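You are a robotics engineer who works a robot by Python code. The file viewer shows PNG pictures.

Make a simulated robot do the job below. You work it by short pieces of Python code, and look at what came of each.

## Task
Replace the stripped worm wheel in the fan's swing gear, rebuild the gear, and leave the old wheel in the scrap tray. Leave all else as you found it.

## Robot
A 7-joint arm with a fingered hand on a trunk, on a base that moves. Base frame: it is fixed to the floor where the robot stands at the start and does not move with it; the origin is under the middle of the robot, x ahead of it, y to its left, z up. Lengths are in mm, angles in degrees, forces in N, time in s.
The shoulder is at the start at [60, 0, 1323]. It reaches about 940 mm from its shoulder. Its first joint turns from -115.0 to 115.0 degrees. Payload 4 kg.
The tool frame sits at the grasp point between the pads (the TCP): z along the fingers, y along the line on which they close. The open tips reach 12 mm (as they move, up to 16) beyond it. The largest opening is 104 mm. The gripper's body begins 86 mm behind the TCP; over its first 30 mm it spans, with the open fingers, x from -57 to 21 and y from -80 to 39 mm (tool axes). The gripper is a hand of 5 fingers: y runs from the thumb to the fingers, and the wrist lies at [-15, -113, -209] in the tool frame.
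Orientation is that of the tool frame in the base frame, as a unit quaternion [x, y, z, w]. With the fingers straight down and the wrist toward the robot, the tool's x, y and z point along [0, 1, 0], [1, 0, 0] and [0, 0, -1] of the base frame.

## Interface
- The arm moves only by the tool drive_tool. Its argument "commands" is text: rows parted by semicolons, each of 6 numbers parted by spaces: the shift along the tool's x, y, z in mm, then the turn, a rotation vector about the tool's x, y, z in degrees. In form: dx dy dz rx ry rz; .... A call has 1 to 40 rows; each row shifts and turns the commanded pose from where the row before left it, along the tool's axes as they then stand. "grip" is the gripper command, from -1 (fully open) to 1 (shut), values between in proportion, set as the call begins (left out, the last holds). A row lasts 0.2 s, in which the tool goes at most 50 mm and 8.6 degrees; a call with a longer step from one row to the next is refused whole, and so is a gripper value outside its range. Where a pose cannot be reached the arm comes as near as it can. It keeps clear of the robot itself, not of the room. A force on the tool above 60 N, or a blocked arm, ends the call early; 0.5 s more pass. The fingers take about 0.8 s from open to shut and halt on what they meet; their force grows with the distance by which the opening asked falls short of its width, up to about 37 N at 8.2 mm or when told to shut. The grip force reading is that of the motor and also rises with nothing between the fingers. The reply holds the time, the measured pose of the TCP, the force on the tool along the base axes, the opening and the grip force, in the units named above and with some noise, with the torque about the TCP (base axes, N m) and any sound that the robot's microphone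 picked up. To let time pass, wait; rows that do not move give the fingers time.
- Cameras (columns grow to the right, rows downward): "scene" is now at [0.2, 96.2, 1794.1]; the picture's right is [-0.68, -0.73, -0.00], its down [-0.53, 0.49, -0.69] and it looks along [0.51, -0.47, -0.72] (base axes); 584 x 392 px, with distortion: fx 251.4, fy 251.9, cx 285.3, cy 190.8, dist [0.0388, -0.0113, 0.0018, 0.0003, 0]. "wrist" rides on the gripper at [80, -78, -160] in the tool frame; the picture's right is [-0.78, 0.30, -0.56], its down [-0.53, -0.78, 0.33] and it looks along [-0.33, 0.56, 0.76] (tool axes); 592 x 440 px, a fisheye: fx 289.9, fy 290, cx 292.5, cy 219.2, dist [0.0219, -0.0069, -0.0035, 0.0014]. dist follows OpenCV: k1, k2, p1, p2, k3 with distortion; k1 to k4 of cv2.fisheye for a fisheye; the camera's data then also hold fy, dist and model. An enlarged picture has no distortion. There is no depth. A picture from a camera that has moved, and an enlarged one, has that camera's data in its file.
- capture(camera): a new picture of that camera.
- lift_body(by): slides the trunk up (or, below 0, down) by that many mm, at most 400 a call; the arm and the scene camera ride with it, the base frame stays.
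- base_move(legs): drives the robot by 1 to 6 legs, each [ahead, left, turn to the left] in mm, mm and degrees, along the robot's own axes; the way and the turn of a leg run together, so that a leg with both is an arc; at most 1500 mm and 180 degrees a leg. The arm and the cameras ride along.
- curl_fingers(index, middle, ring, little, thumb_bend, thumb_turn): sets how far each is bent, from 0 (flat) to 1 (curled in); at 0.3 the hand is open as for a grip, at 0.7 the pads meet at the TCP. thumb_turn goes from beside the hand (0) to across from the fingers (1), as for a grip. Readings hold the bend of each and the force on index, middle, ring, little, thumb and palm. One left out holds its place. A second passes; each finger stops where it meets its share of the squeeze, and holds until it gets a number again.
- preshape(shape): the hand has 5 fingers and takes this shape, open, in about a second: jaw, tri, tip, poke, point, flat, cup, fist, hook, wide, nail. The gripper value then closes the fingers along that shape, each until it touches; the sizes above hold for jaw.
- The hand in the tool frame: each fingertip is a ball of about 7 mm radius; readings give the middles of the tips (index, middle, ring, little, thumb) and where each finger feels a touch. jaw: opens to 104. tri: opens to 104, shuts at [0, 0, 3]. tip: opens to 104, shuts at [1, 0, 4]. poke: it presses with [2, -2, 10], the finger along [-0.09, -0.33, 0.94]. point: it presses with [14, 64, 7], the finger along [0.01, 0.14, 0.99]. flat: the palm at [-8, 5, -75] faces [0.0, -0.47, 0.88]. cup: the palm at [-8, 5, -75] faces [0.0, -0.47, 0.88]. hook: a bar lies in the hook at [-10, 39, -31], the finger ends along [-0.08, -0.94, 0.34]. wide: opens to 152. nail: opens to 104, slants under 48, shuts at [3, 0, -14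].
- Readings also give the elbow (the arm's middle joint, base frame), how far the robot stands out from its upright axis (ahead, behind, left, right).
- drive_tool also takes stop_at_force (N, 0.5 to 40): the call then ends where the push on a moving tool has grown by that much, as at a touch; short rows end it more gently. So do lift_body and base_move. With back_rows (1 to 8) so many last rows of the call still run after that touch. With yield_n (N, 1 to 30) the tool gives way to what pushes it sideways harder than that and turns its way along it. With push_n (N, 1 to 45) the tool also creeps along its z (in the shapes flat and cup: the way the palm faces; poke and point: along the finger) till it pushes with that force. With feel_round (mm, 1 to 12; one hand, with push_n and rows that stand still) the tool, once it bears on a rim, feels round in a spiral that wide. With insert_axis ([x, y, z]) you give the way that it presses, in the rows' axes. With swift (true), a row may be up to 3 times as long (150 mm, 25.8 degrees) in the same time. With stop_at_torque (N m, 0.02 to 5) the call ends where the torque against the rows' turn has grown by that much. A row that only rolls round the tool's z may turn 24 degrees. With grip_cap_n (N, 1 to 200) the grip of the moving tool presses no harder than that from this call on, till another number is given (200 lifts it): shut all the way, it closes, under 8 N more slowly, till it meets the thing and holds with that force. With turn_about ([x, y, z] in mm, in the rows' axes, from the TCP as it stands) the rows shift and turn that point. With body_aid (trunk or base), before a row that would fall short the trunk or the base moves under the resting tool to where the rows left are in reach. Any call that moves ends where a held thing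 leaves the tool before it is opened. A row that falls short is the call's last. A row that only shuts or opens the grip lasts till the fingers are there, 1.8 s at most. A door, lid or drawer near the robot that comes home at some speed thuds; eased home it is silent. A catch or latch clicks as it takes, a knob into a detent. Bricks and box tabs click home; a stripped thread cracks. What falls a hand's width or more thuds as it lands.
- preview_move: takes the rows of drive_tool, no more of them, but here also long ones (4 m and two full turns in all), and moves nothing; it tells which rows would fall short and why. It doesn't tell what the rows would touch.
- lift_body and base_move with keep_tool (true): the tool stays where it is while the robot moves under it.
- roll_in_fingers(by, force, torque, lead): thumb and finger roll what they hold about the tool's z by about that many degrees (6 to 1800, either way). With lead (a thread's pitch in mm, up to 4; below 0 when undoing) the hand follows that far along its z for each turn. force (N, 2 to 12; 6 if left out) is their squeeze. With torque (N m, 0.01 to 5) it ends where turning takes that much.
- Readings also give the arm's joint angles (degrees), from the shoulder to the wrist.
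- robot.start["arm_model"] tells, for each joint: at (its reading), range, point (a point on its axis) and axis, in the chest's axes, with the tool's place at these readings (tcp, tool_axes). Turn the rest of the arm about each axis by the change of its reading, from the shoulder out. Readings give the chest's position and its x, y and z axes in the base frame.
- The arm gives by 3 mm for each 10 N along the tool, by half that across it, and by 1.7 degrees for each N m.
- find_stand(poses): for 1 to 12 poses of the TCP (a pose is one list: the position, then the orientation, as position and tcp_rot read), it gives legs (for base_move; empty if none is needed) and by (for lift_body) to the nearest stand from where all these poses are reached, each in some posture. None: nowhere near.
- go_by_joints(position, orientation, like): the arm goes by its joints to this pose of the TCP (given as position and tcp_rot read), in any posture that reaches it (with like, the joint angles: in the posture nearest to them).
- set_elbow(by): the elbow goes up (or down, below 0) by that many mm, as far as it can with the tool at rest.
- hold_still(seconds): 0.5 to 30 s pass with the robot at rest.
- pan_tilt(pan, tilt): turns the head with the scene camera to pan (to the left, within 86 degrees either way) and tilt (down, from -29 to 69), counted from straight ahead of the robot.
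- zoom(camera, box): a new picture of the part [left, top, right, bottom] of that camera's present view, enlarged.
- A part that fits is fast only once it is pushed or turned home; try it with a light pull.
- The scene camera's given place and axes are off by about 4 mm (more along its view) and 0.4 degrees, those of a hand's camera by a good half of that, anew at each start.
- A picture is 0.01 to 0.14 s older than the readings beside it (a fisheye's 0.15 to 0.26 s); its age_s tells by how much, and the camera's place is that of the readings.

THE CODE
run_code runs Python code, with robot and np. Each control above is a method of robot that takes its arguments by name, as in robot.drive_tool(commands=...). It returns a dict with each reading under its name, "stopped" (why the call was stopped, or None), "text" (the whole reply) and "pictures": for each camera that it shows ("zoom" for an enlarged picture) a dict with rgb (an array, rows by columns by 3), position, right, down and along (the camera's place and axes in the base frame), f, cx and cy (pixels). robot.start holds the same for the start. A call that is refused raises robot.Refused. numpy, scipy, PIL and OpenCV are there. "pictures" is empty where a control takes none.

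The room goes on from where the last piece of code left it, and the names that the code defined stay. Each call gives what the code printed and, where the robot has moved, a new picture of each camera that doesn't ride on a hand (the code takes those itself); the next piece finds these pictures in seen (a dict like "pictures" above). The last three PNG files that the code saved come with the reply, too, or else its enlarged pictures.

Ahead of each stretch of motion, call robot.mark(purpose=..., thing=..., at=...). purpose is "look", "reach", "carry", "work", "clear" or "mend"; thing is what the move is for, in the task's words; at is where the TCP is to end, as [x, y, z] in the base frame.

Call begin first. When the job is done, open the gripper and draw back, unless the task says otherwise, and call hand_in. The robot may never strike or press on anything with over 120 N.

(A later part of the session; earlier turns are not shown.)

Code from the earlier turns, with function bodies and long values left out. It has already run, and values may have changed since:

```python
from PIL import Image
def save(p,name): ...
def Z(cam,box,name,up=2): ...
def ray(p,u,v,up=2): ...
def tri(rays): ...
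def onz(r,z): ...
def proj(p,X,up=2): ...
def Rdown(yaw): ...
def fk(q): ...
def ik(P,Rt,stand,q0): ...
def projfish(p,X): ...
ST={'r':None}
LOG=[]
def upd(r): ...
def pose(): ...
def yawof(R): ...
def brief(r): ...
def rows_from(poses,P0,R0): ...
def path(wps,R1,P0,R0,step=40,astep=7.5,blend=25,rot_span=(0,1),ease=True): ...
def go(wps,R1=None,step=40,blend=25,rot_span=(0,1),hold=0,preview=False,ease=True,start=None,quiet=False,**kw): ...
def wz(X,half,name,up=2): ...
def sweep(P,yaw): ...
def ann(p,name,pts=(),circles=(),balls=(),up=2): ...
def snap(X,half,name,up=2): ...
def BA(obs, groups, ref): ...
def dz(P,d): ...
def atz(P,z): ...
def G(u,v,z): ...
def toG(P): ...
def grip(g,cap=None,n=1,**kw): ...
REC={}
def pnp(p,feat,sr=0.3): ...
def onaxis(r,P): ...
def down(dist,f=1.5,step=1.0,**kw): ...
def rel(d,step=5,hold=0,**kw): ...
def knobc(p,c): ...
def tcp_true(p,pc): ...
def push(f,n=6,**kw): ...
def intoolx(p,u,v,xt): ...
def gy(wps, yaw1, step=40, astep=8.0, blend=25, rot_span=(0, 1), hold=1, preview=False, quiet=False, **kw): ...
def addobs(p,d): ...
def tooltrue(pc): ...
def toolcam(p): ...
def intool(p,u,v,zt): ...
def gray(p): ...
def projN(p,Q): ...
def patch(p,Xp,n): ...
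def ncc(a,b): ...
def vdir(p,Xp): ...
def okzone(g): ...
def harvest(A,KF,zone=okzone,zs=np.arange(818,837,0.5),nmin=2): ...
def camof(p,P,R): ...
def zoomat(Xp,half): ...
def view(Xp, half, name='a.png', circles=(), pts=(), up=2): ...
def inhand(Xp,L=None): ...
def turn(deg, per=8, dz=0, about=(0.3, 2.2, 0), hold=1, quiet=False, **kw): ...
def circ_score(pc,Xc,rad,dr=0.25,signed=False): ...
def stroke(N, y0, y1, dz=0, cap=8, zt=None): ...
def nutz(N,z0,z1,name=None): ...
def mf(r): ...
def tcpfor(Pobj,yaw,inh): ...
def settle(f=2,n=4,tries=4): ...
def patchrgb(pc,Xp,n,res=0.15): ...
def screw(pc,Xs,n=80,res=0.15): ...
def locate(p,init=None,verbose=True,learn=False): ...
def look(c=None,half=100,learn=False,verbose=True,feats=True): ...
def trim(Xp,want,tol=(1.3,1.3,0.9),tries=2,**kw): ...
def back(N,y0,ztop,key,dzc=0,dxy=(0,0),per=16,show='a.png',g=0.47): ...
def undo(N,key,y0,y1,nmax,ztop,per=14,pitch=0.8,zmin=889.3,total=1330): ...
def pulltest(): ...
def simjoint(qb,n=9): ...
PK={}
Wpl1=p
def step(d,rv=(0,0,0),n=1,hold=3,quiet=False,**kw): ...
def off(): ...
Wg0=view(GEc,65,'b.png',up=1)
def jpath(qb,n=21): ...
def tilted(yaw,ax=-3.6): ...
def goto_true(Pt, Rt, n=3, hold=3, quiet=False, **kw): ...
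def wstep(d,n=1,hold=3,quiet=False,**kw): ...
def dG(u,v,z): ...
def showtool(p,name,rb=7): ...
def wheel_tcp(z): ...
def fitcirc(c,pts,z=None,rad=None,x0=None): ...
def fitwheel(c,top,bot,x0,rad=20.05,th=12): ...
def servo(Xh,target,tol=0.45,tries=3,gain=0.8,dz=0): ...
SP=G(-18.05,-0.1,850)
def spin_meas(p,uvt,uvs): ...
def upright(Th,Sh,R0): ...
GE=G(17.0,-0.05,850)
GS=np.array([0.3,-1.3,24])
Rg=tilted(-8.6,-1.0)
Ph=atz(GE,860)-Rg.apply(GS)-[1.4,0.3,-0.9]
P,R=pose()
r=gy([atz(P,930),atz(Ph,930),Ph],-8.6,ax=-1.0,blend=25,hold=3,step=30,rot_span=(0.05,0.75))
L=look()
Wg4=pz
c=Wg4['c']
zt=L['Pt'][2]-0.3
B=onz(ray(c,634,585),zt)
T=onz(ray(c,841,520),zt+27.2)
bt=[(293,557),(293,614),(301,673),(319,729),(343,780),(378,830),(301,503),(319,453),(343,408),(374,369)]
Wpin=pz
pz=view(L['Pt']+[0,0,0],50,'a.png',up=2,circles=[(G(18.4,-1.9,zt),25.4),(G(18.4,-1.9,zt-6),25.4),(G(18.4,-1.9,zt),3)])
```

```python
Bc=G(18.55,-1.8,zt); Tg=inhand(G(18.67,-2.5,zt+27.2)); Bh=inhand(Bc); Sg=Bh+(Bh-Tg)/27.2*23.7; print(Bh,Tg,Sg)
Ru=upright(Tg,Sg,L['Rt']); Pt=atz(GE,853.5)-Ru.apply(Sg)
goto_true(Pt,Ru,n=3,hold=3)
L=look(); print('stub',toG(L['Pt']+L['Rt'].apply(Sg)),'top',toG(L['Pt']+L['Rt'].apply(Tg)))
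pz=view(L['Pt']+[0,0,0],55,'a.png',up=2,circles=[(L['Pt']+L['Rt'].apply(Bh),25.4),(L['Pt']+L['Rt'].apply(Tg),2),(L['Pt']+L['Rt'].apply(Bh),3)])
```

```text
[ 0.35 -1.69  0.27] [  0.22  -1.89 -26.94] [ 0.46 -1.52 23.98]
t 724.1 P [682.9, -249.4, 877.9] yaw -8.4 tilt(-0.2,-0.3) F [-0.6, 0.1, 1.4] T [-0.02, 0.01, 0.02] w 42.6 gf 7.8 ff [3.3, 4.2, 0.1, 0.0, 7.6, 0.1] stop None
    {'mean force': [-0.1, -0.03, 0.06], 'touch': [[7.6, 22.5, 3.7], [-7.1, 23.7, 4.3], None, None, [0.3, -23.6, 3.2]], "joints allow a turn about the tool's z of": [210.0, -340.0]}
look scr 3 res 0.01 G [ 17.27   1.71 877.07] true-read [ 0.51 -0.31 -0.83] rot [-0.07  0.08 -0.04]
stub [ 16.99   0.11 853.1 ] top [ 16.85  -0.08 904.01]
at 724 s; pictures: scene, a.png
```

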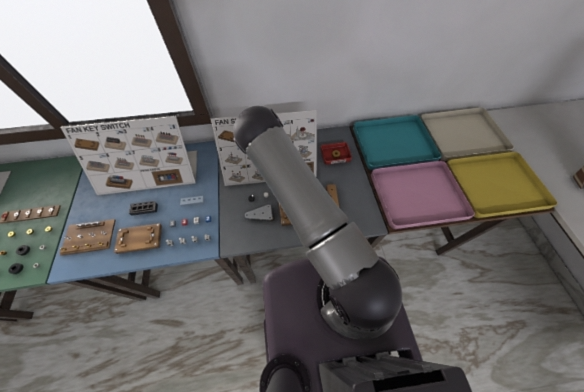

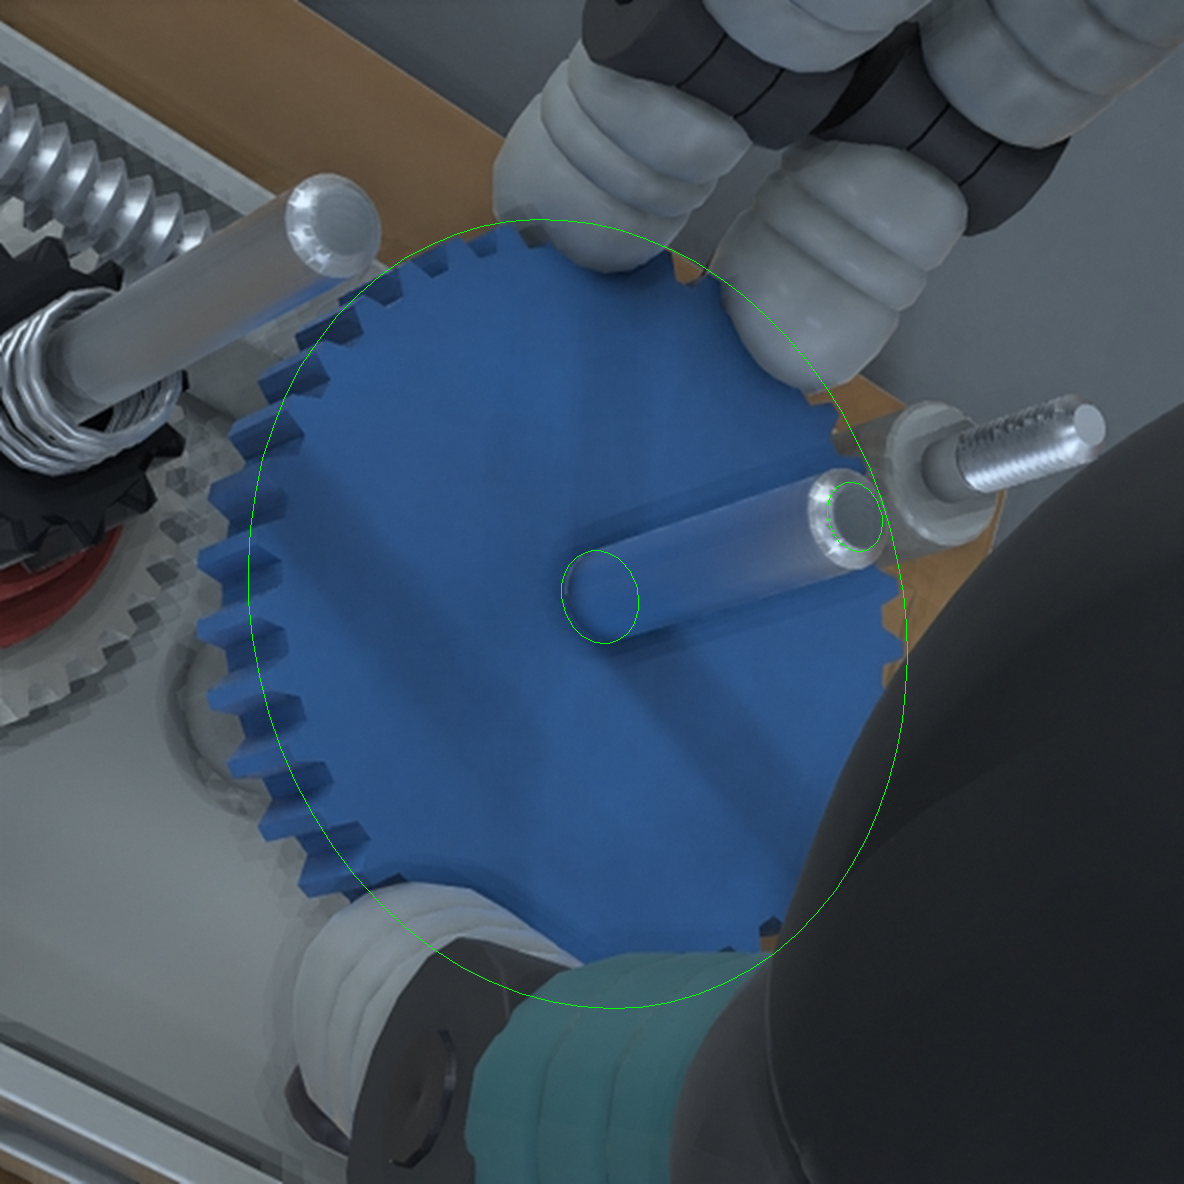

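```python
r=wstep([0,0,-9],n=6,hold=3,stop_at_force=3)
L=look(); print('stub',toG(L['Pt']+L['Rt'].apply(Sg)),'top',toG(L['Pt']+L['Rt'].apply(Tg)))
pz=view(L['Pt']+[0,8,0],55,'a.png',up=2,circles=[(L['Pt']+L['Rt'].apply(Bh),25.4),(L['Pt']+L['Rt'].apply(Tg),2),(L['Pt']+L['Rt'].apply(Bh),3)])
```

```text
t 726.3 P [681.9, -249.7, 869.8] yaw -8.4 tilt(-0.2,-0.3) F [-0.5, -0.2, -0.7] T [-0.01, 0.01, -0.02] w 41.0 gf 7.5 ff [3.3, 4.0, 0.1, 0.1, 7.5, 0.1] stop None
    {'mean force': [-0.88, 0.47, 0.2], 'touch': [[6.6, 22.3, 3.8], [-7.8, 22.7, 4.3], None, None, [-0.1, -25.5, 3.8]], "joints allow a turn about the tool's z of": [210.0, -340.0]}
look scr 3 res 0.02 G [ 16.63   2.04 868.42] true-read [ 1.93  0.58 -1.38] rot [-0.09  0.1  -0.06]
stub [ 16.35   0.43 844.45] top [ 16.2    0.26 895.36]
at 726 s; pictures: scene, a.png
```

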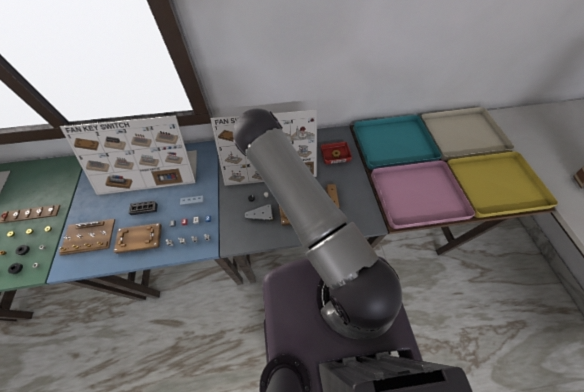

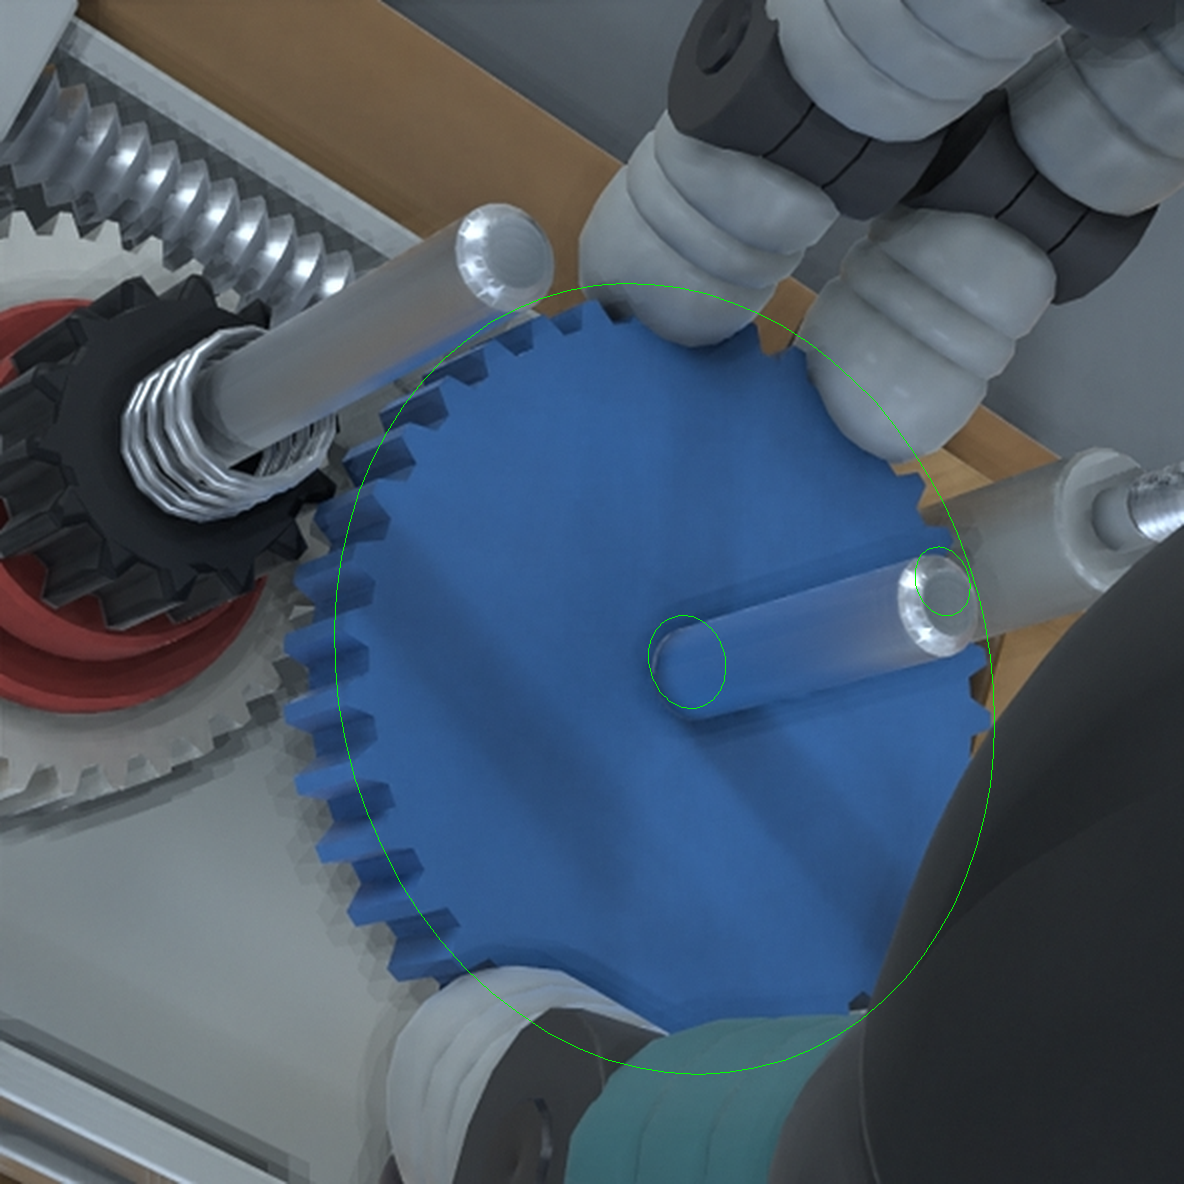

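```python
P,R=pose()
ds=[dG(0.5,-0.7,-1)]+[dG(0,0,-1.4)]*6
rows=['%.3f %.3f %.3f 0 0 0'%tuple(R.inv().apply(d)) for d in ds]
r=upd(robot.drive_tool(commands='; '.join(rows),stop_at_force=3)); brief(r)
r=push(1.5,n=5)
L=look(); print('stub',toG(L['Pt']+L['Rt'].apply(Sg)),'top',toG(L['Pt']+L['Rt'].apply(Tg)))
pz=view(L['Pt']+[0,8,0],55,'a.png',up=2,circles=[(atz(GE,858),25.4),(atz(GE,885),2),(atz(SP,899.8),2)])
```

```text
t 728.0 P [681.6, -250.9, 860.5] yaw -8.4 tilt(-0.1,-0.2) F [0.0, 0.8, 2.6] T [-0.01, 0.01, 0.02] w 41.4 gf 8.3 ff [4.2, 4.3, 0.0, 0.1, 7.9, 0.1] stop None
    {'touch': [[6.8, 21.7, 3.8], [-7.9, 24.1, 4.4], None, None, [-0.6, -24.4, 3.7]], "joints allow a turn about the tool's z of": [210.0, -340.0]}
t 729.2 P [681.5, -250.8, 860.4] yaw -8.4 tilt(-0.3,-0.4) F [0.6, 0.0, 1.5] T [-0.03, 0.0, -0.01] w 41.5 gf 7.7 ff [4.2, 4.5, 0.1, 0.0, 7.9, 0.0] stop None
    {'mean force': [0.37, 0.13, 2.08], 'touch': [[7.9, 21.9, 3.9], [-6.5, 24.2, 3.4], None, None, [-0.6, -24.6, 4.0]], "joints allow a turn about the tool's z of": [210.0, -340.0]}
look scr 3 res 0.02 G [ 17.23   1.07 860.2 ] true-read [ 1.28  1.23 -0.2 ] rot [-0.02  0.03 -0.13]
stub [ 16.96  -0.55 836.22] top [ 16.8   -0.71 887.14]
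at 729 s; pictures: scene, a.png
```

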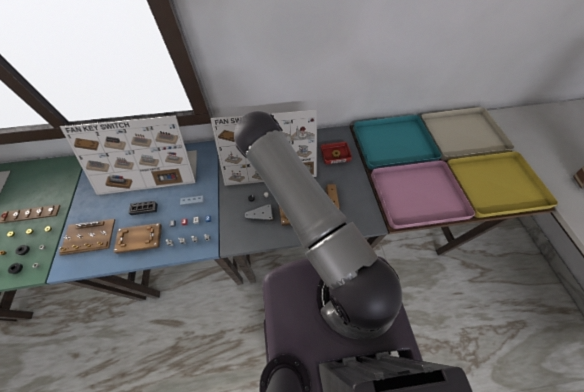

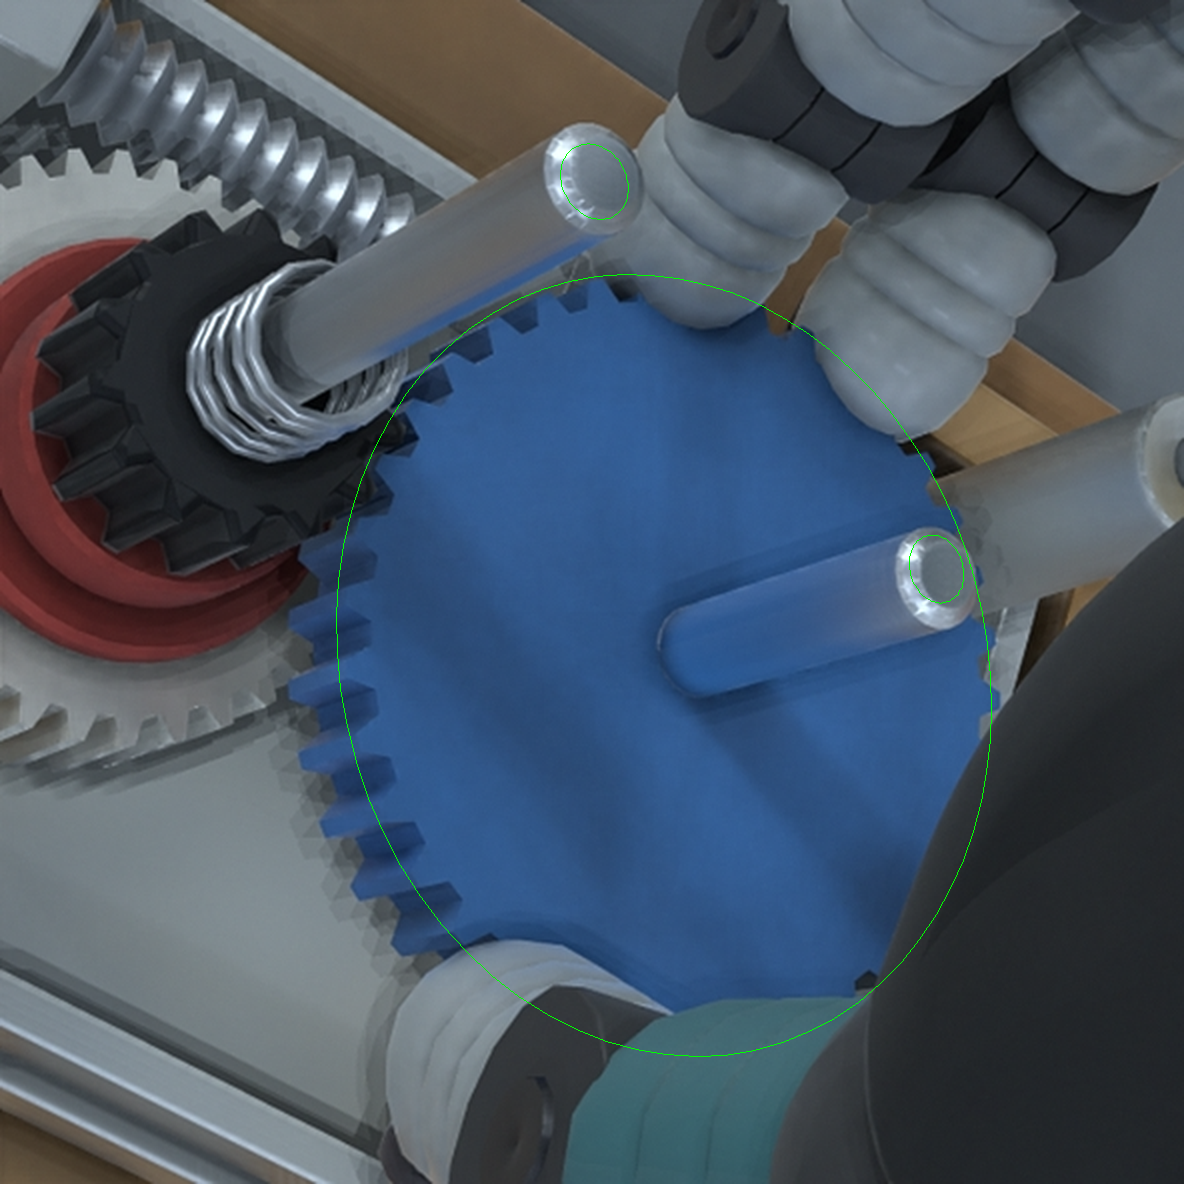

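```python
robot.mark(purpose='clear',thing='blue gear',at=ST['r']['position'])
r=upd(robot.drive_tool(commands='0 0 -0.5 0 0 0; 0 0 0 0 0 0; 0 0 0 0 0 0',grip=-0.25)); brief(r)
L=look()
cs=[(atz(GE,858),25.4),(atz(GE,885),2),(atz(SP,899.8),2)]
pz=view(L['Pt']+[0,8,0],55,'a.png',up=2,circles=cs); Wg6=pz
ann(Wg0['c'],'b.png',circles=cs)
```

```text
t 731.1 P [681.8, -251.4, 860.6] yaw -8.4 tilt(-0.3,-0.2) F [-0.1, 0.0, -0.4] T [-0.01, -0.01, -0.02] w 66.3 gf 0.2 ff [0.1, 0.0, 0.0, 0.1, 0.0, 0.0] stop None
    {'mean force': [0.05, -0.11, -0.02], "joints allow a turn about the tool's z of": [210.0, -340.0]}
look scr 3 res 0.04 G [ 17.86   1.51 860.13] true-read [ 1.32  1.13 -0.47] rot [-0.08  0.09 -0.05]
at 731 s; pictures: scene, a.png, b.png
```

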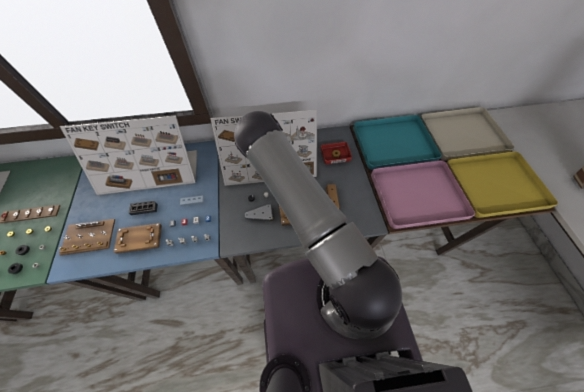

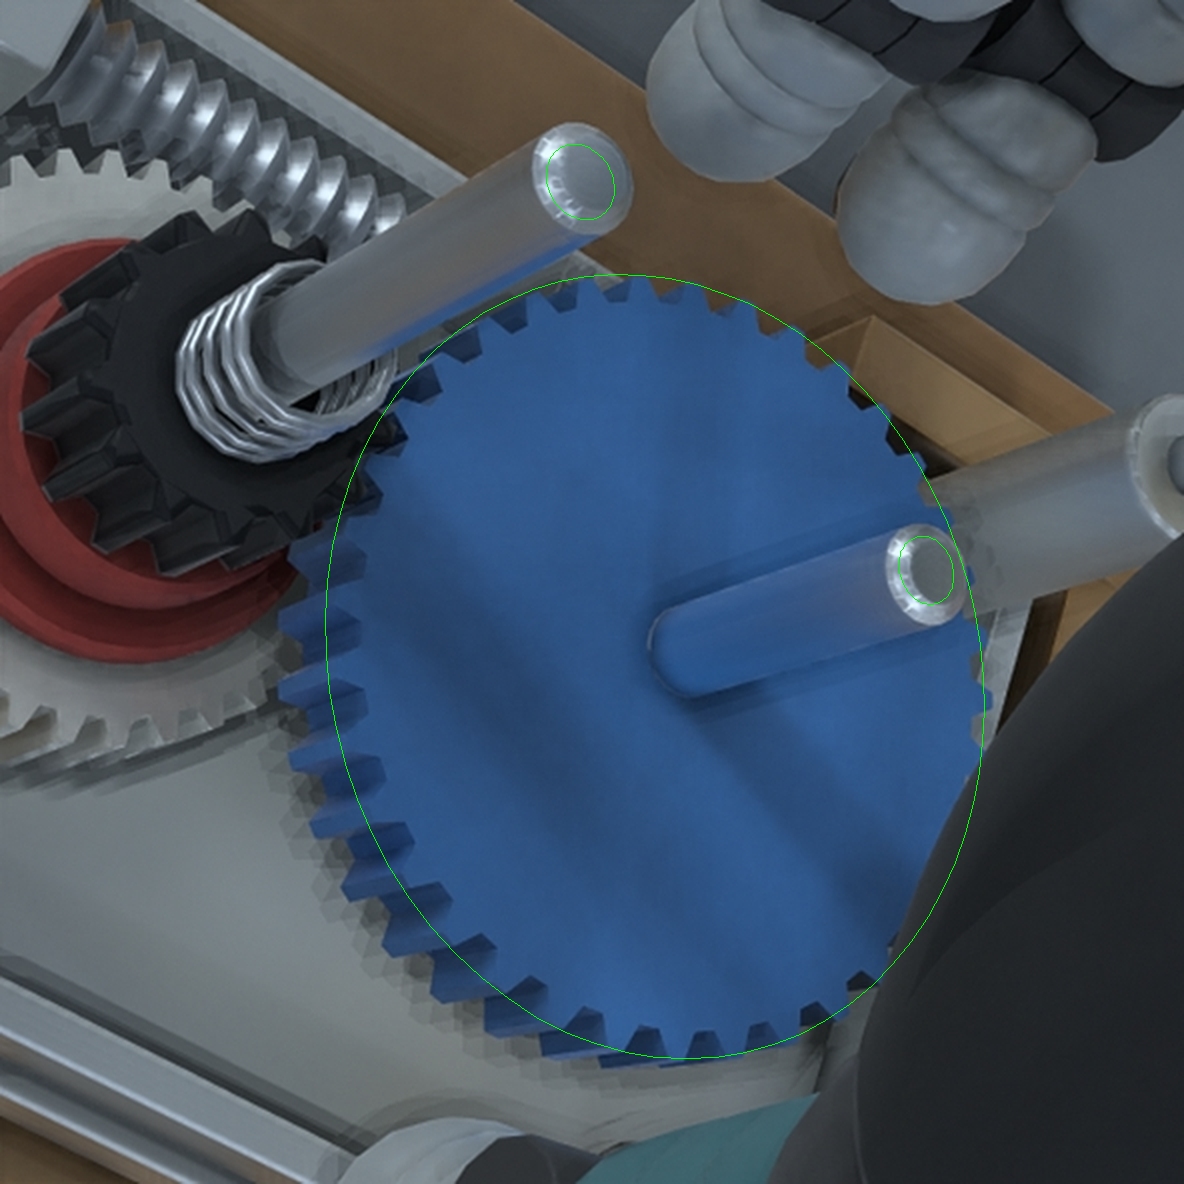

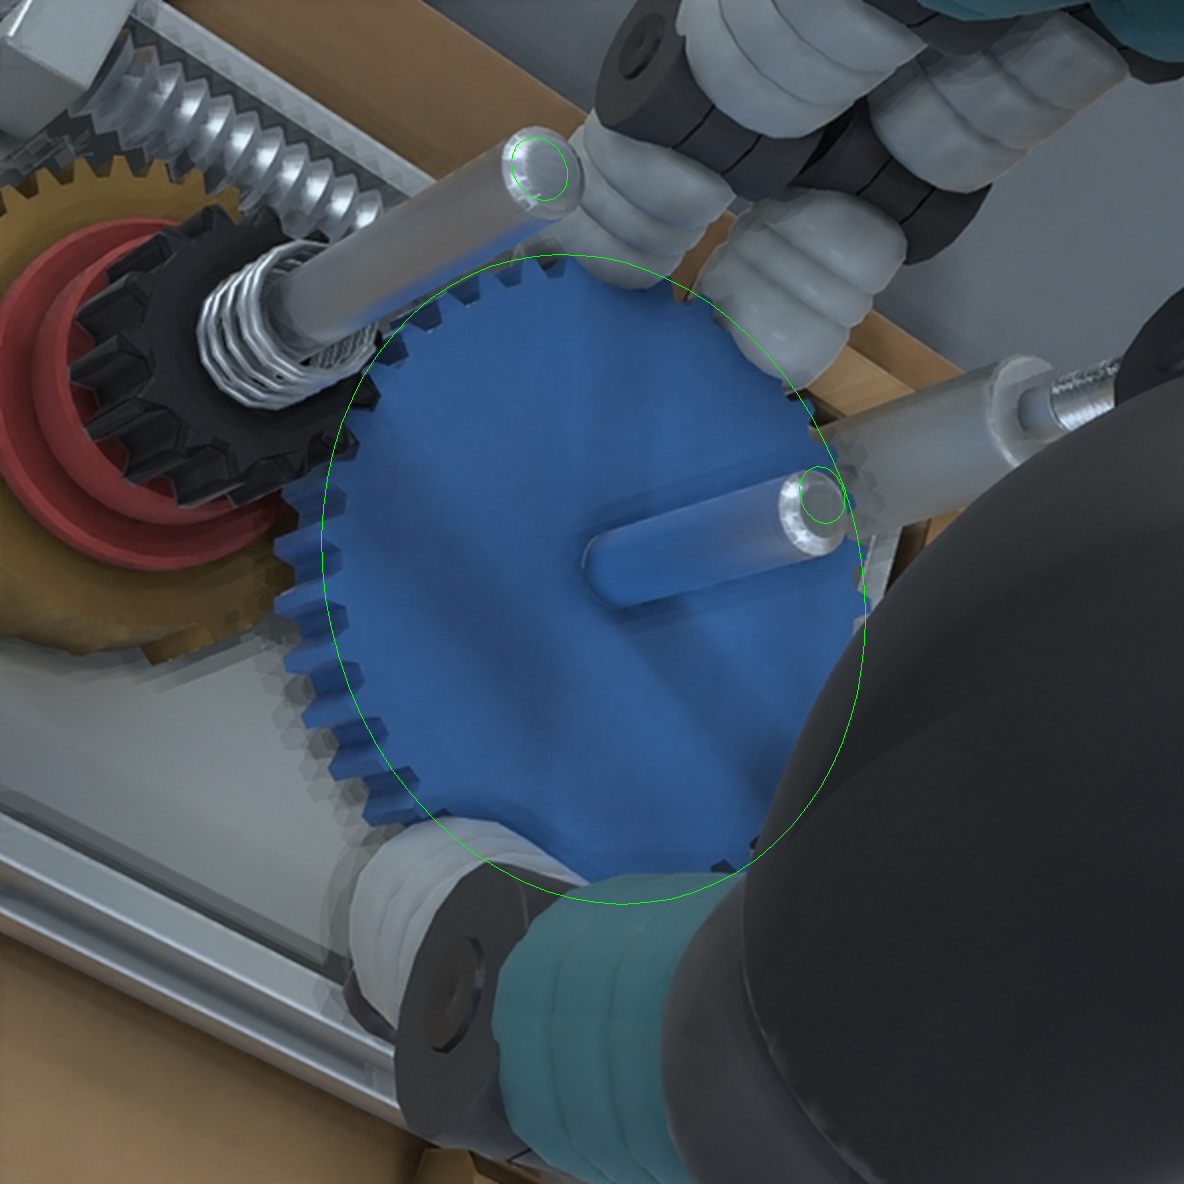

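```python
P,R=pose()
Ph=atz(REC['plate_park'],850)
robot.mark(purpose='reach',thing='plate',at=list(REC['plate_park']))
r=gy([atz(P,925),atz(Ph,925),Ph],-8.6,ax=-0.8,blend=30,hold=3,grip=-0.4)
L=look()
pz=view(atz(Ph,821)+dG(-8,0,0),110,'a.png',up=2); Wp2=pz
for r in LOG:
    if 505<r['t']<530: print(r['t'],r['position'],r['width'],r['finger forces'],r.get('touch'),r.get('mean force'))
```

```text
Traceback (most recent call last):
  File "code191", line 2, in <module>
    Ph=atz(REC['plate_park'],850)
  File "code20", line 5, in atz
    def atz(P,z): return np.array([P[0],P[1],z],float)
                         ~~~~~~~~^^^^^^^^^^^^^^^^^^^^^
ValueError: setting an array element with a sequence. The requested array has an inhomogeneous shape after 1 dimensions. The detected shape was (3,) + inhomogeneous part.
at 731 s; pictures: none, as the robot has not moved
```

```python
for k,v in REC.items(): print(k,v if not isinstance(v,tuple) else [x for x in v if isinstance(x,np.ndarray)])
print(PK)
for r in LOG:
    if 500<r['t']<528: print(r['t'],r['position'],r['width'],r['finger forces'],r.get('touch'),r.get('mean force'))
for k in ['Wpl0','Wpl1','Wpark']:
    p=globals()[k]; print(k,p.get('P'),'c' in p)
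Image.fromarray(Wpl1['rgb']).resize((1184,1184),Image.LANCZOS).save('a.png')
```

```text
rray([[ 0.15,  0.99,  0.  ],
                            [ 0.99, -0.15,  0.  ],
                            [ 0.  ,  0.  , -1.  ]])), 'ft': array([[  9.5,  21.2,   3.4],
       [ -8.7,  21.2,   2. ],
       [-24.7,  -6.3, -57.9],
       [-36. ,  -8.1, -64.7],
       [  1.5, -14.6,   1.1]]), 'c': {'position': array([666.91, -11.19, 972.2 ]), 'right': array([ 0.18, -0.81,  0.56]), 'down': array([-0.85, -0.42, -0.33]), 'along': array([ 0.5 , -0.41, -0.76]), 'f': 2051.2, 'cx': 314.1, 'cy': -90.9, 'age_s': 0.217, 'rgb': array([[[104, 115, 124],
        [105, 116, 125],
        [105, 116, 126],
        ...,
        [ 86,  94, 102],
        [ 92, 101, 108],
        [ 96, 105, 112]],

       [[103, 114, 123],
        [105, 116, 125],
        [103, 115, 124],
        ...,
        [ 84,  93, 100],
        [ 89,  98, 105],
        [ 93, 101, 109]],

       [[101, 112, 123],
        [102, 114, 123],
        [102, 114, 124],
        ...,
        [ 79,  88,  94],
        [ 82,  91,  97],
        [ 86,  95, 102]],

       ...,

       [[ 89, 101, 108],
        [ 91, 103, 110],
        [ 92, 104, 112],
        ...,
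        [ 39,  44,  47],
        [ 41,  44,  48],
        [ 39,  42,  47]],

       [[ 88, 100, 106],
        [ 90, 102, 108],
        [ 92, 104, 111],
        ...,
        [ 37,  42,  46],
        [ 38,  42,  46],
        [ 38,  42,  46]],

       [[ 86,  98, 104],
        [ 90, 101, 108],
        [ 91, 103, 109],
        ...,
        [ 38,  43,  47],
        [ 39,  44,  48],
        [ 39,  43,  47]]], shape=(592, 592, 3), dtype=uint8), 'P': array([ 731.1, -103.2,  812. ]), 'R': Rotation.from_matrix(array([[ 0.15,  0.99,  0.  ],
                            [ 0.99, -0.15,  0.  ],
                            [ 0.  ,  0.  , -1.  ]])), 'ft': array([[  9.5,  21.2,   3.4],
       [ -8.7,  21.2,   2. ],
       [-24.7,  -6.3, -57.9],
       [-36. ,  -8.1, -64.7],
       [  1.5, -14.6,   1.1]])}}
plate_seat [array([ 683.57, -237.51,  875.47])]
plate_park [array([713. , -65.2, 819.2])]
plate_pic {'position': array([648.2,  27. , 979.5]), 'right': array([ 0.18, -0.81,  0.56]), 'down': array([-0.85, -0.41, -0.33]), 'along': array([ 0.5 , -0.41, -0.76]), 'f': 907.5, 'cx': 316.1, 'cy': 103.8, 'age_s': 0.223, 'rgb': array([[[113, 126, 134],
        [113, 126, 133],
        [111, 124, 132],
        ...,
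        [102,  99, 114],
        [105, 101, 117],
        [104, 101, 116]],

       [[112, 125, 133],
        [113, 125, 134],
        [110, 123, 131],
        ...,
        [105, 103, 117],
        [107, 104, 118],
        [105, 103, 117]],

       [[111, 124, 133],
        [111, 123, 132],
        [113, 125, 134],
        ...,
        [109, 108, 121],
        [109, 107, 121],
        [108, 107, 121]],

       ...,

       [[104, 116, 124],
        [107, 119, 127],
        [106, 118, 127],
        ...,
        [ 93,  75,  53],
        [ 92,  73,  52],
        [ 91,  72,  52]],

       [[104, 115, 123],
        [106, 117, 126],
        [104, 116, 125],
        ...,
        [ 91,  73,  51],
        [ 91,  72,  51],
        [ 91,  72,  52]],

       [[104, 115, 122],
        [104, 115, 124],
        [106, 117, 126],
        ...,
        [ 91,  72,  51],
        [ 91,  73,  51],
        [ 89,  71,  50]]], shape=(592, 592, 3), dtype=uint8), 'P': array([712.9, -65.2, 819.1]), 'R': Rotation.from_matrix(array([[ 0.15,  0.99, -0.  ],
                            [ 0.99, -0.15, -0.  ],
                            [-0.  ,  0.  , -1.  ]])), 'ft': array([[  9.3,  41.2,   4.3],
       [ -8.5,  41.4,   4.4],
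       [-24.8,  -6.9, -57.2],
       [-37.5,  -7. , -62.7],
       [ -0.3, -41.9,   3.6]]), 'c': {'position': array([649.  ,  27.45, 979.05]), 'right': array([ 0.18, -0.81,  0.56]), 'down': array([-0.85, -0.41, -0.33]), 'along': array([ 0.5 , -0.42, -0.76]), 'f': 907.5, 'cx': 316.1, 'cy': 103.8, 'age_s': 0.223, 'rgb': array([[[113, 126, 134],
        [113, 126, 133],
        [111, 124, 132],
        ...,
        [102,  99, 114],
        [105, 101, 117],
        [104, 101, 116]],

       [[112, 125, 133],
        [113, 125, 134],
        [110, 123, 131],
        ...,
        [105, 103, 117],
        [107, 104, 118],
        [105, 103, 117]],

       [[111, 124, 133],
        [111, 123, 132],
        [113, 125, 134],
        ...,
        [109, 108, 121],
        [109, 107, 121],
        [108, 107, 121]],

       ...,

       [[104, 116, 124],
        [107, 119, 127],
        [106, 118, 127],
        ...,
        [ 93,  75,  53],
        [ 92,  73,  52],
        [ 91,  72,  52]],

       [[104, 115, 123],
        [106, 117, 126],
        [104, 116, 125],
        ...,
        [ 91,  73,  51],
        [ 91,  72,  51],
        [ 91,  72,  52]],

       [[104, 115, 122],
        [104, 115, 124],
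        [106, 117, 126],
        ...,
        [ 91,  72,  51],
        [ 91,  73,  51],
        [ 89,  71,  50]]], shape=(592, 592, 3), dtype=uint8), 'P': array([712.9, -65.2, 819.1]), 'R': Rotation.from_matrix(array([[ 0.15,  0.99, -0.  ],
                            [ 0.99, -0.15, -0.  ],
                            [-0.  ,  0.  , -1.  ]])), 'ft': array([[  9.3,  41.2,   4.3],
       [ -8.5,  41.4,   4.4],
       [-24.8,  -6.9, -57.2],
       [-37.5,  -7. , -62.7],
       [ -0.3, -41.9,   3.6]])}}
gear_seat [array([ 681.07, -248.76,  858.88])]
gear_park [array([ 728.44, -393.13,  837.15])]
sp_seat [array([ 685.95, -215.08,  859.6 ])]
sp_park [array([ 666.8, -381.7,  840.2]), array([ 669.21, -379.41,  839.34])]
clutch_park [ 562.7 -336.   793.3]
{'nutA': array([723.67, -26.31, 815.6 ]), 'nutB': array([ 680.17, -102.54,  815.6 ]), 'nutC': array([ 734.57, -102.25,  815.6 ]), 'knob': array([ 790.27, -112.46,  826.3 ]), 'crank': array([797.19, -46.92, 813.8 ]), 'pin': array([800.81, -55.06, 822.3 ]), 'wheel': array([680.33,  12.52, 813.3 ]), 'clutch': array([ 561.98, -334.19,  810.39])}
500.7 [729.5, -103.3, 815.9] 14.3 [3.4, 4.7, 0.1, 0.0, 6.4, 0.0] [[6.0, 10.2, 3.5], [-5.7, 8.8, 4.0], None, None, [0.9, -7.9, 2.2]] None
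502.0 [730.7, -104.2, 811.3] 14.3 [3.5, 4.8, 0.1, 0.0, 6.3, 0.0] [[6.5, 9.9, 3.4], [-6.0, 8.4, 3.8], None, None, [0.9, -7.4, 3.0]] [0.01, 0.1, -0.25]
503.2 [730.5, -104.1, 810.8] 14.3 [3.8, 5.3, 0.0, 0.0, 8.8, 0.0] [[6.1, 9.7, 3.1], [-5.2, 9.8, 3.9], None, None, [1.9, -10.0, 4.7]] [0.32, -0.01, 1.14]
504.7 [731.1, -103.2, 812.0] 30.3 [1.1, 0.0, 0.0, 0.1, 0.1, 0.0] [[12.3, 21.0, 11.3], None, None, None, None] [-0.11, 0.01, 2.1]
506.6 [707.2, -140.1, 938.9] 29.0 [0.0, 0.0, 0.1, 0.0, 0.0, 0.0] None None
508.3 [682.7, -240.9, 894.0] 74.3 [0.1, 0.1, 0.1, 0.0, 0.1, 0.1] None None
509.4 [682.7, -237.4, 874.8] 74.3 [0.0, 0.0, 0.0, 0.1, 0.0, 0.0] None None
511.7 [682.9, -237.3, 875.0] 46.7 [4.6, 4.6, 0.0, 0.0, 8.3, 0.1] [[6.4, 24.2, 3.8], [-9.3, 28.2, 3.6], None, None, [-0.8, -26.7, 2.9]] [0.45, 0.21, -0.16]
513.6 [682.0, -237.8, 889.7] 45.7 [4.9, 5.0, 0.0, 0.1, 9.0, 0.1] [[8.0, 24.0, 3.9], [-10.2, 28.0, 4.2], None, None, [-1.3, -24.7, 2.8]] None
515.8 [682.6, -238.8, 916.6] 45.7 [4.3, 4.7, 0.0, 0.0, 9.4, 0.1] [[6.7, 23.8, 4.2], [-10.3, 28.3, 3.8], None, None, [-1.5, -24.4, 3.4]] [0.19, 0.17, -0.78]
518.4 [711.8, -65.2, 825.7] 45.7 [4.3, 4.5, 0.1, 0.1, 9.3, 0.0] [[7.5, 23.9, 4.1], [-10.5, 27.8, 3.6], None, None, [-1.4, -25.0, 2.6]] [-0.51, -0.02, -1.29]
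520.5 [713.1, -65.3, 819.1] 45.7 [4.5, 4.9, 0.0, 0.0, 9.3, 0.1] [[6.9, 24.4, 4.2], [-10.0, 28.5, 3.9], None, None, [-1.0, -25.3, 2.8]] None
521.1 [713.0, -65.2, 819.2] 45.7 [4.5, 5.1, 0.0, 0.0, 9.3, 0.1] [[6.7, 23.5, 4.6], [-10.0, 27.6, 4.0], None, None, [-1.2, -25.6, 2.9]] [0.34, 0.01, 0.2]
522.6 [712.9, -65.2, 819.1] 68.8 [0.0, 0.0, 0.0, 0.0, 0.1, 0.0] None [0.18, -0.2, -0.02]
525.0 [685.3, -222.3, 935.8] 68.8 [0.1, 0.0, 0.0, 0.0, 0.0, 0.0] None [0.18, -0.23, -0.1]
526.5 [680.6, -251.2, 872.7] 68.8 [0.1, 0.0, 0.1, 0.1, 0.1, 0.0] None [0.16, 0.23, -0.21]
527.8 [679.0, -249.3, 861.0] 68.8 [0.0, 0.0, 0.1, 0.1, 0.1, 0.0] None [0.02, 0.09, -0.27]
Wpl0 [ 682.9 -237.3  875. ] True
Wpl1 [ 682.6 -238.8  916.6] True
Wpark [ 707.2 -140.1  938.9] True
at 731 s; pictures: a.png
```

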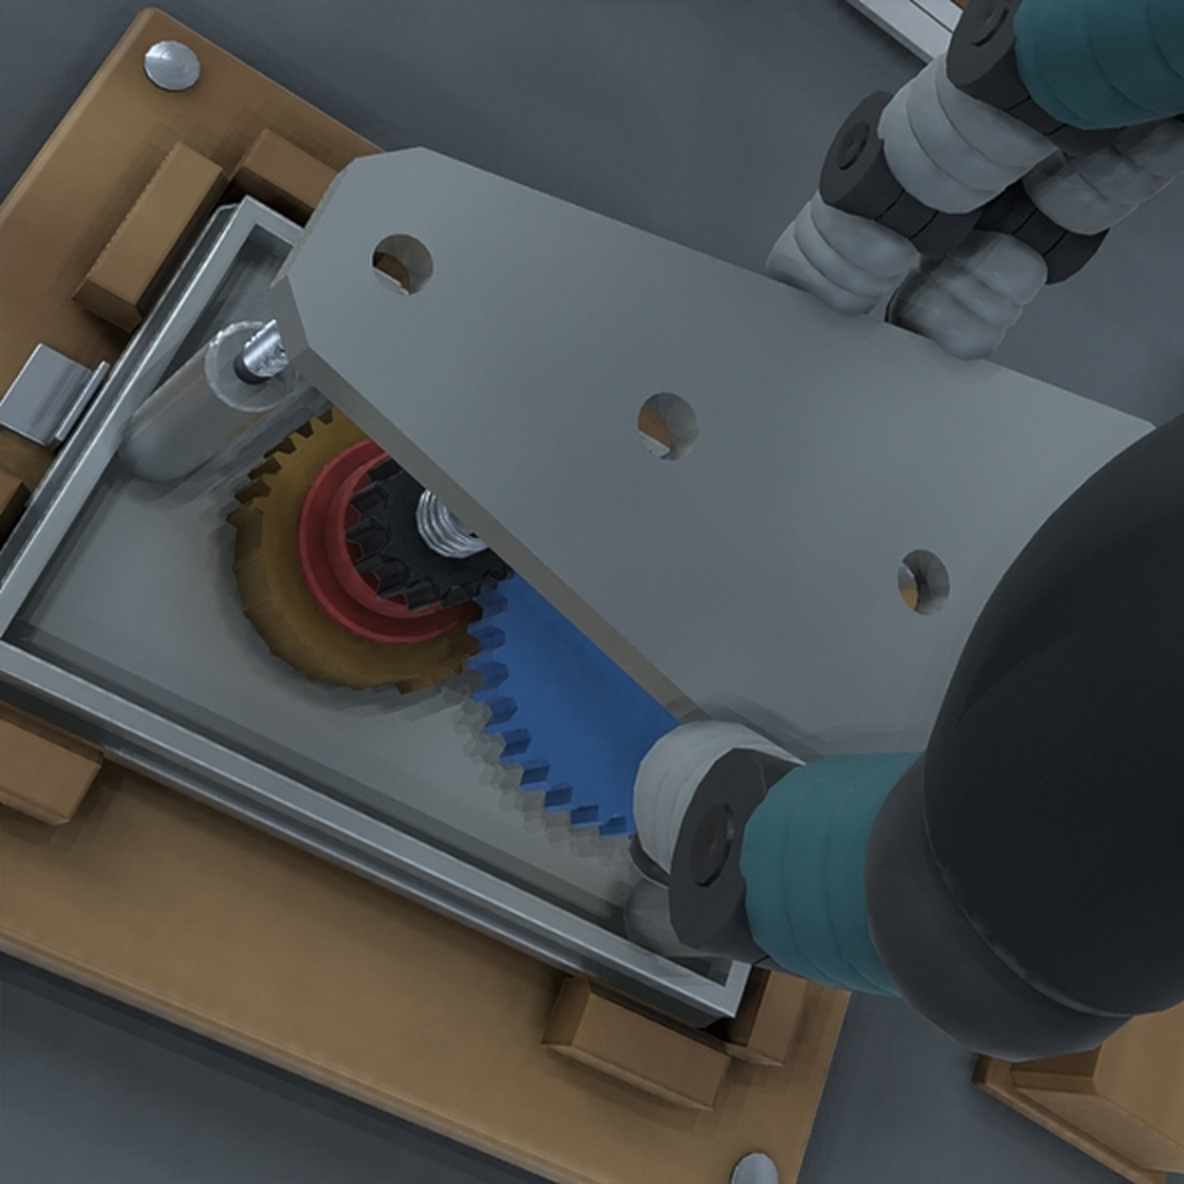

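```python
P,R=pose()
Ppl=REC['plate_park'][0]
Ph=atz(Ppl,838)
robot.mark(purpose='reach',thing='plate',at=list(Ppl))
r=gy([atz(P,925),atz(Ph,925),Ph],-8.6,blend=30,hold=3,grip=-0.4)
L=look()
print([intool(Wpl1,*p,-0.7).round(2) for p in [(403,264),(668,426),(923,582)]])
pz=view(atz(Ph,821)+dG(-15,0,0),90,'a.png',up=2); Wp2=pz
```

```text
t 734.0 P [713.0, -63.2, 838.0] yaw -8.4 tilt(0.0,0.0) F [0.0, 0.0, 0.1] T [0.02, 0.01, 0.01] w 73.0 gf 0.0 ff [0.1, 0.1, 0.1, 0.0, 0.1, 0.1] stop None
    {'mean force': [0.25, -0.06, -0.72], "joints allow a turn about the tool's z of": [80.0, -360.0]}
locate failed 0 1
look scr 1 res 0.0 G [-171.14    4.42  838.57] true-read [ 1.05 -0.59  0.57] rot [-0.01  0.    0.01]
[array([53.78, -0.13, -0.7 ]), array([21.77, -0.34, -0.7 ]), array([-12.97,  -0.58,  -0.7 ])]
at 734 s; pictures: scene, a.png
```

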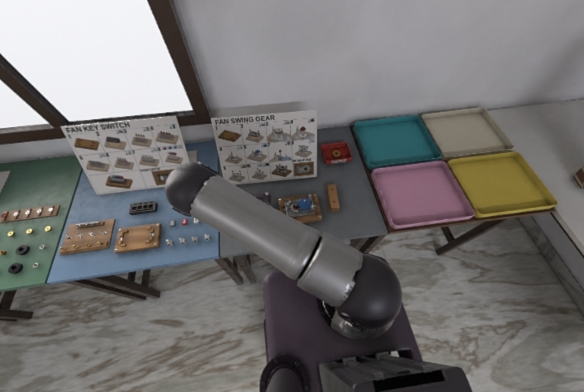

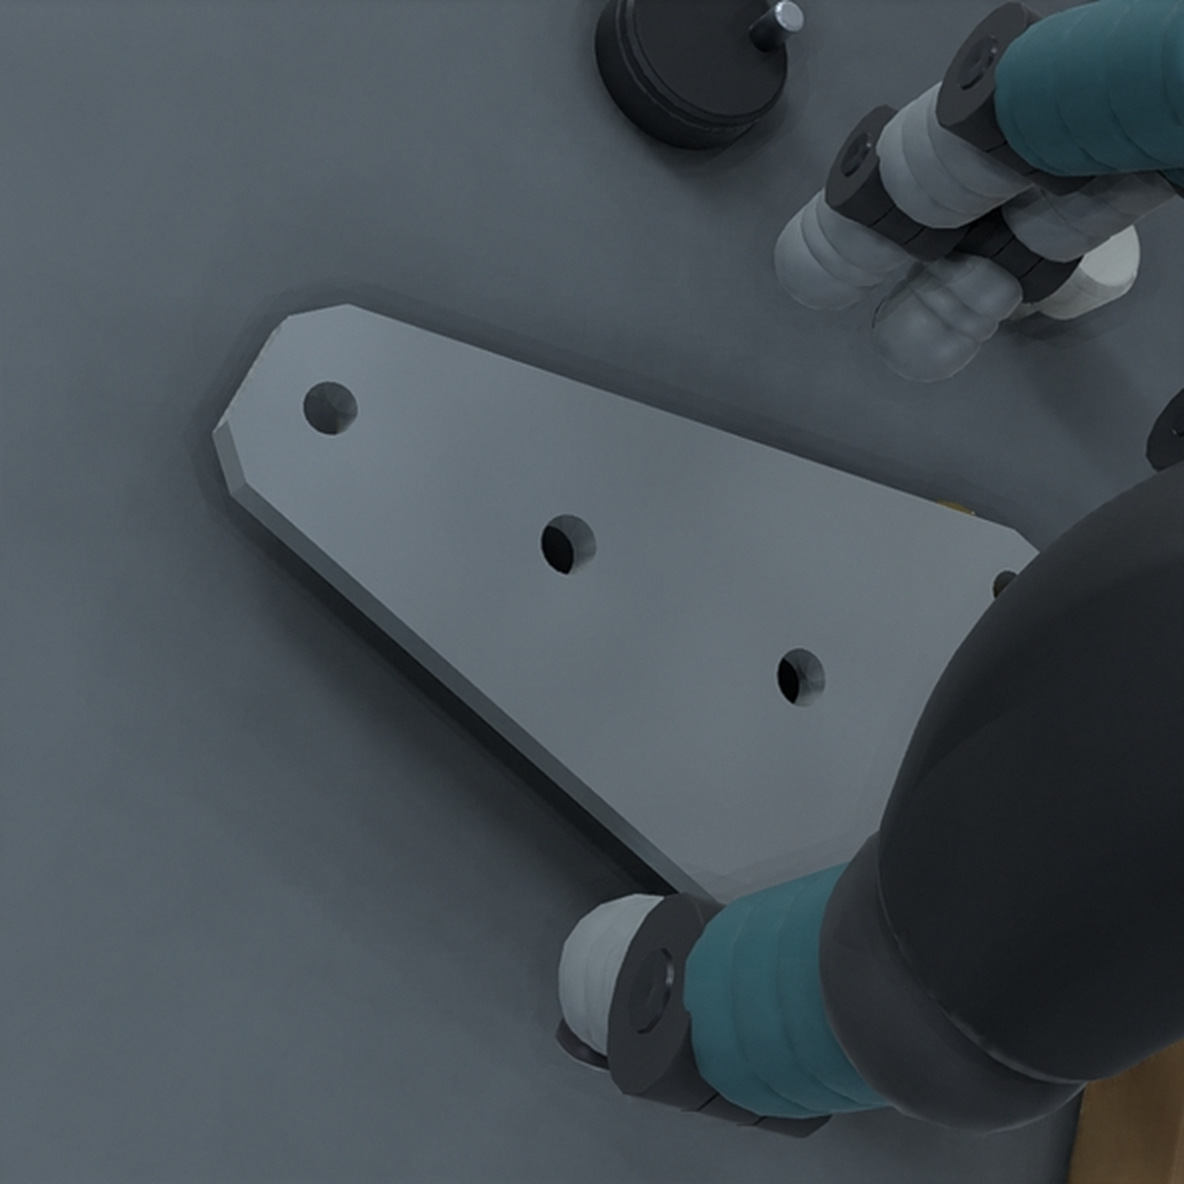

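```python
def plate_in(p,uvs,z0):
    for z in z0:
        H=np.array([intool(p,*q,z) for q in uvs]); print(z,H[:,:2].round(2).tolist(),'len',np.linalg.norm(H[0]-H[2]).round(2))
plate_in(Wp2,[(331,408),(569,544),(801,677)],(17,18,19,20))
pp=REC['plate_pic']; Image.fromarray(pp['rgb']).resize((1184,1184),Image.LANCZOS).save('a.png')
```

```text
17 [[53.06, -2.56], [21.4, -2.37], [-13.21, -2.21]] len 66.27
18 [[52.9, -2.14], [21.06, -1.95], [-13.75, -1.79]] len 66.65
19 [[52.74, -1.72], [20.72, -1.53], [-14.28, -1.37]] len 67.02
20 [[52.57, -1.3], [20.38, -1.11], [-14.82, -0.94]] len 67.39
at 734 s; pictures: a.png
```

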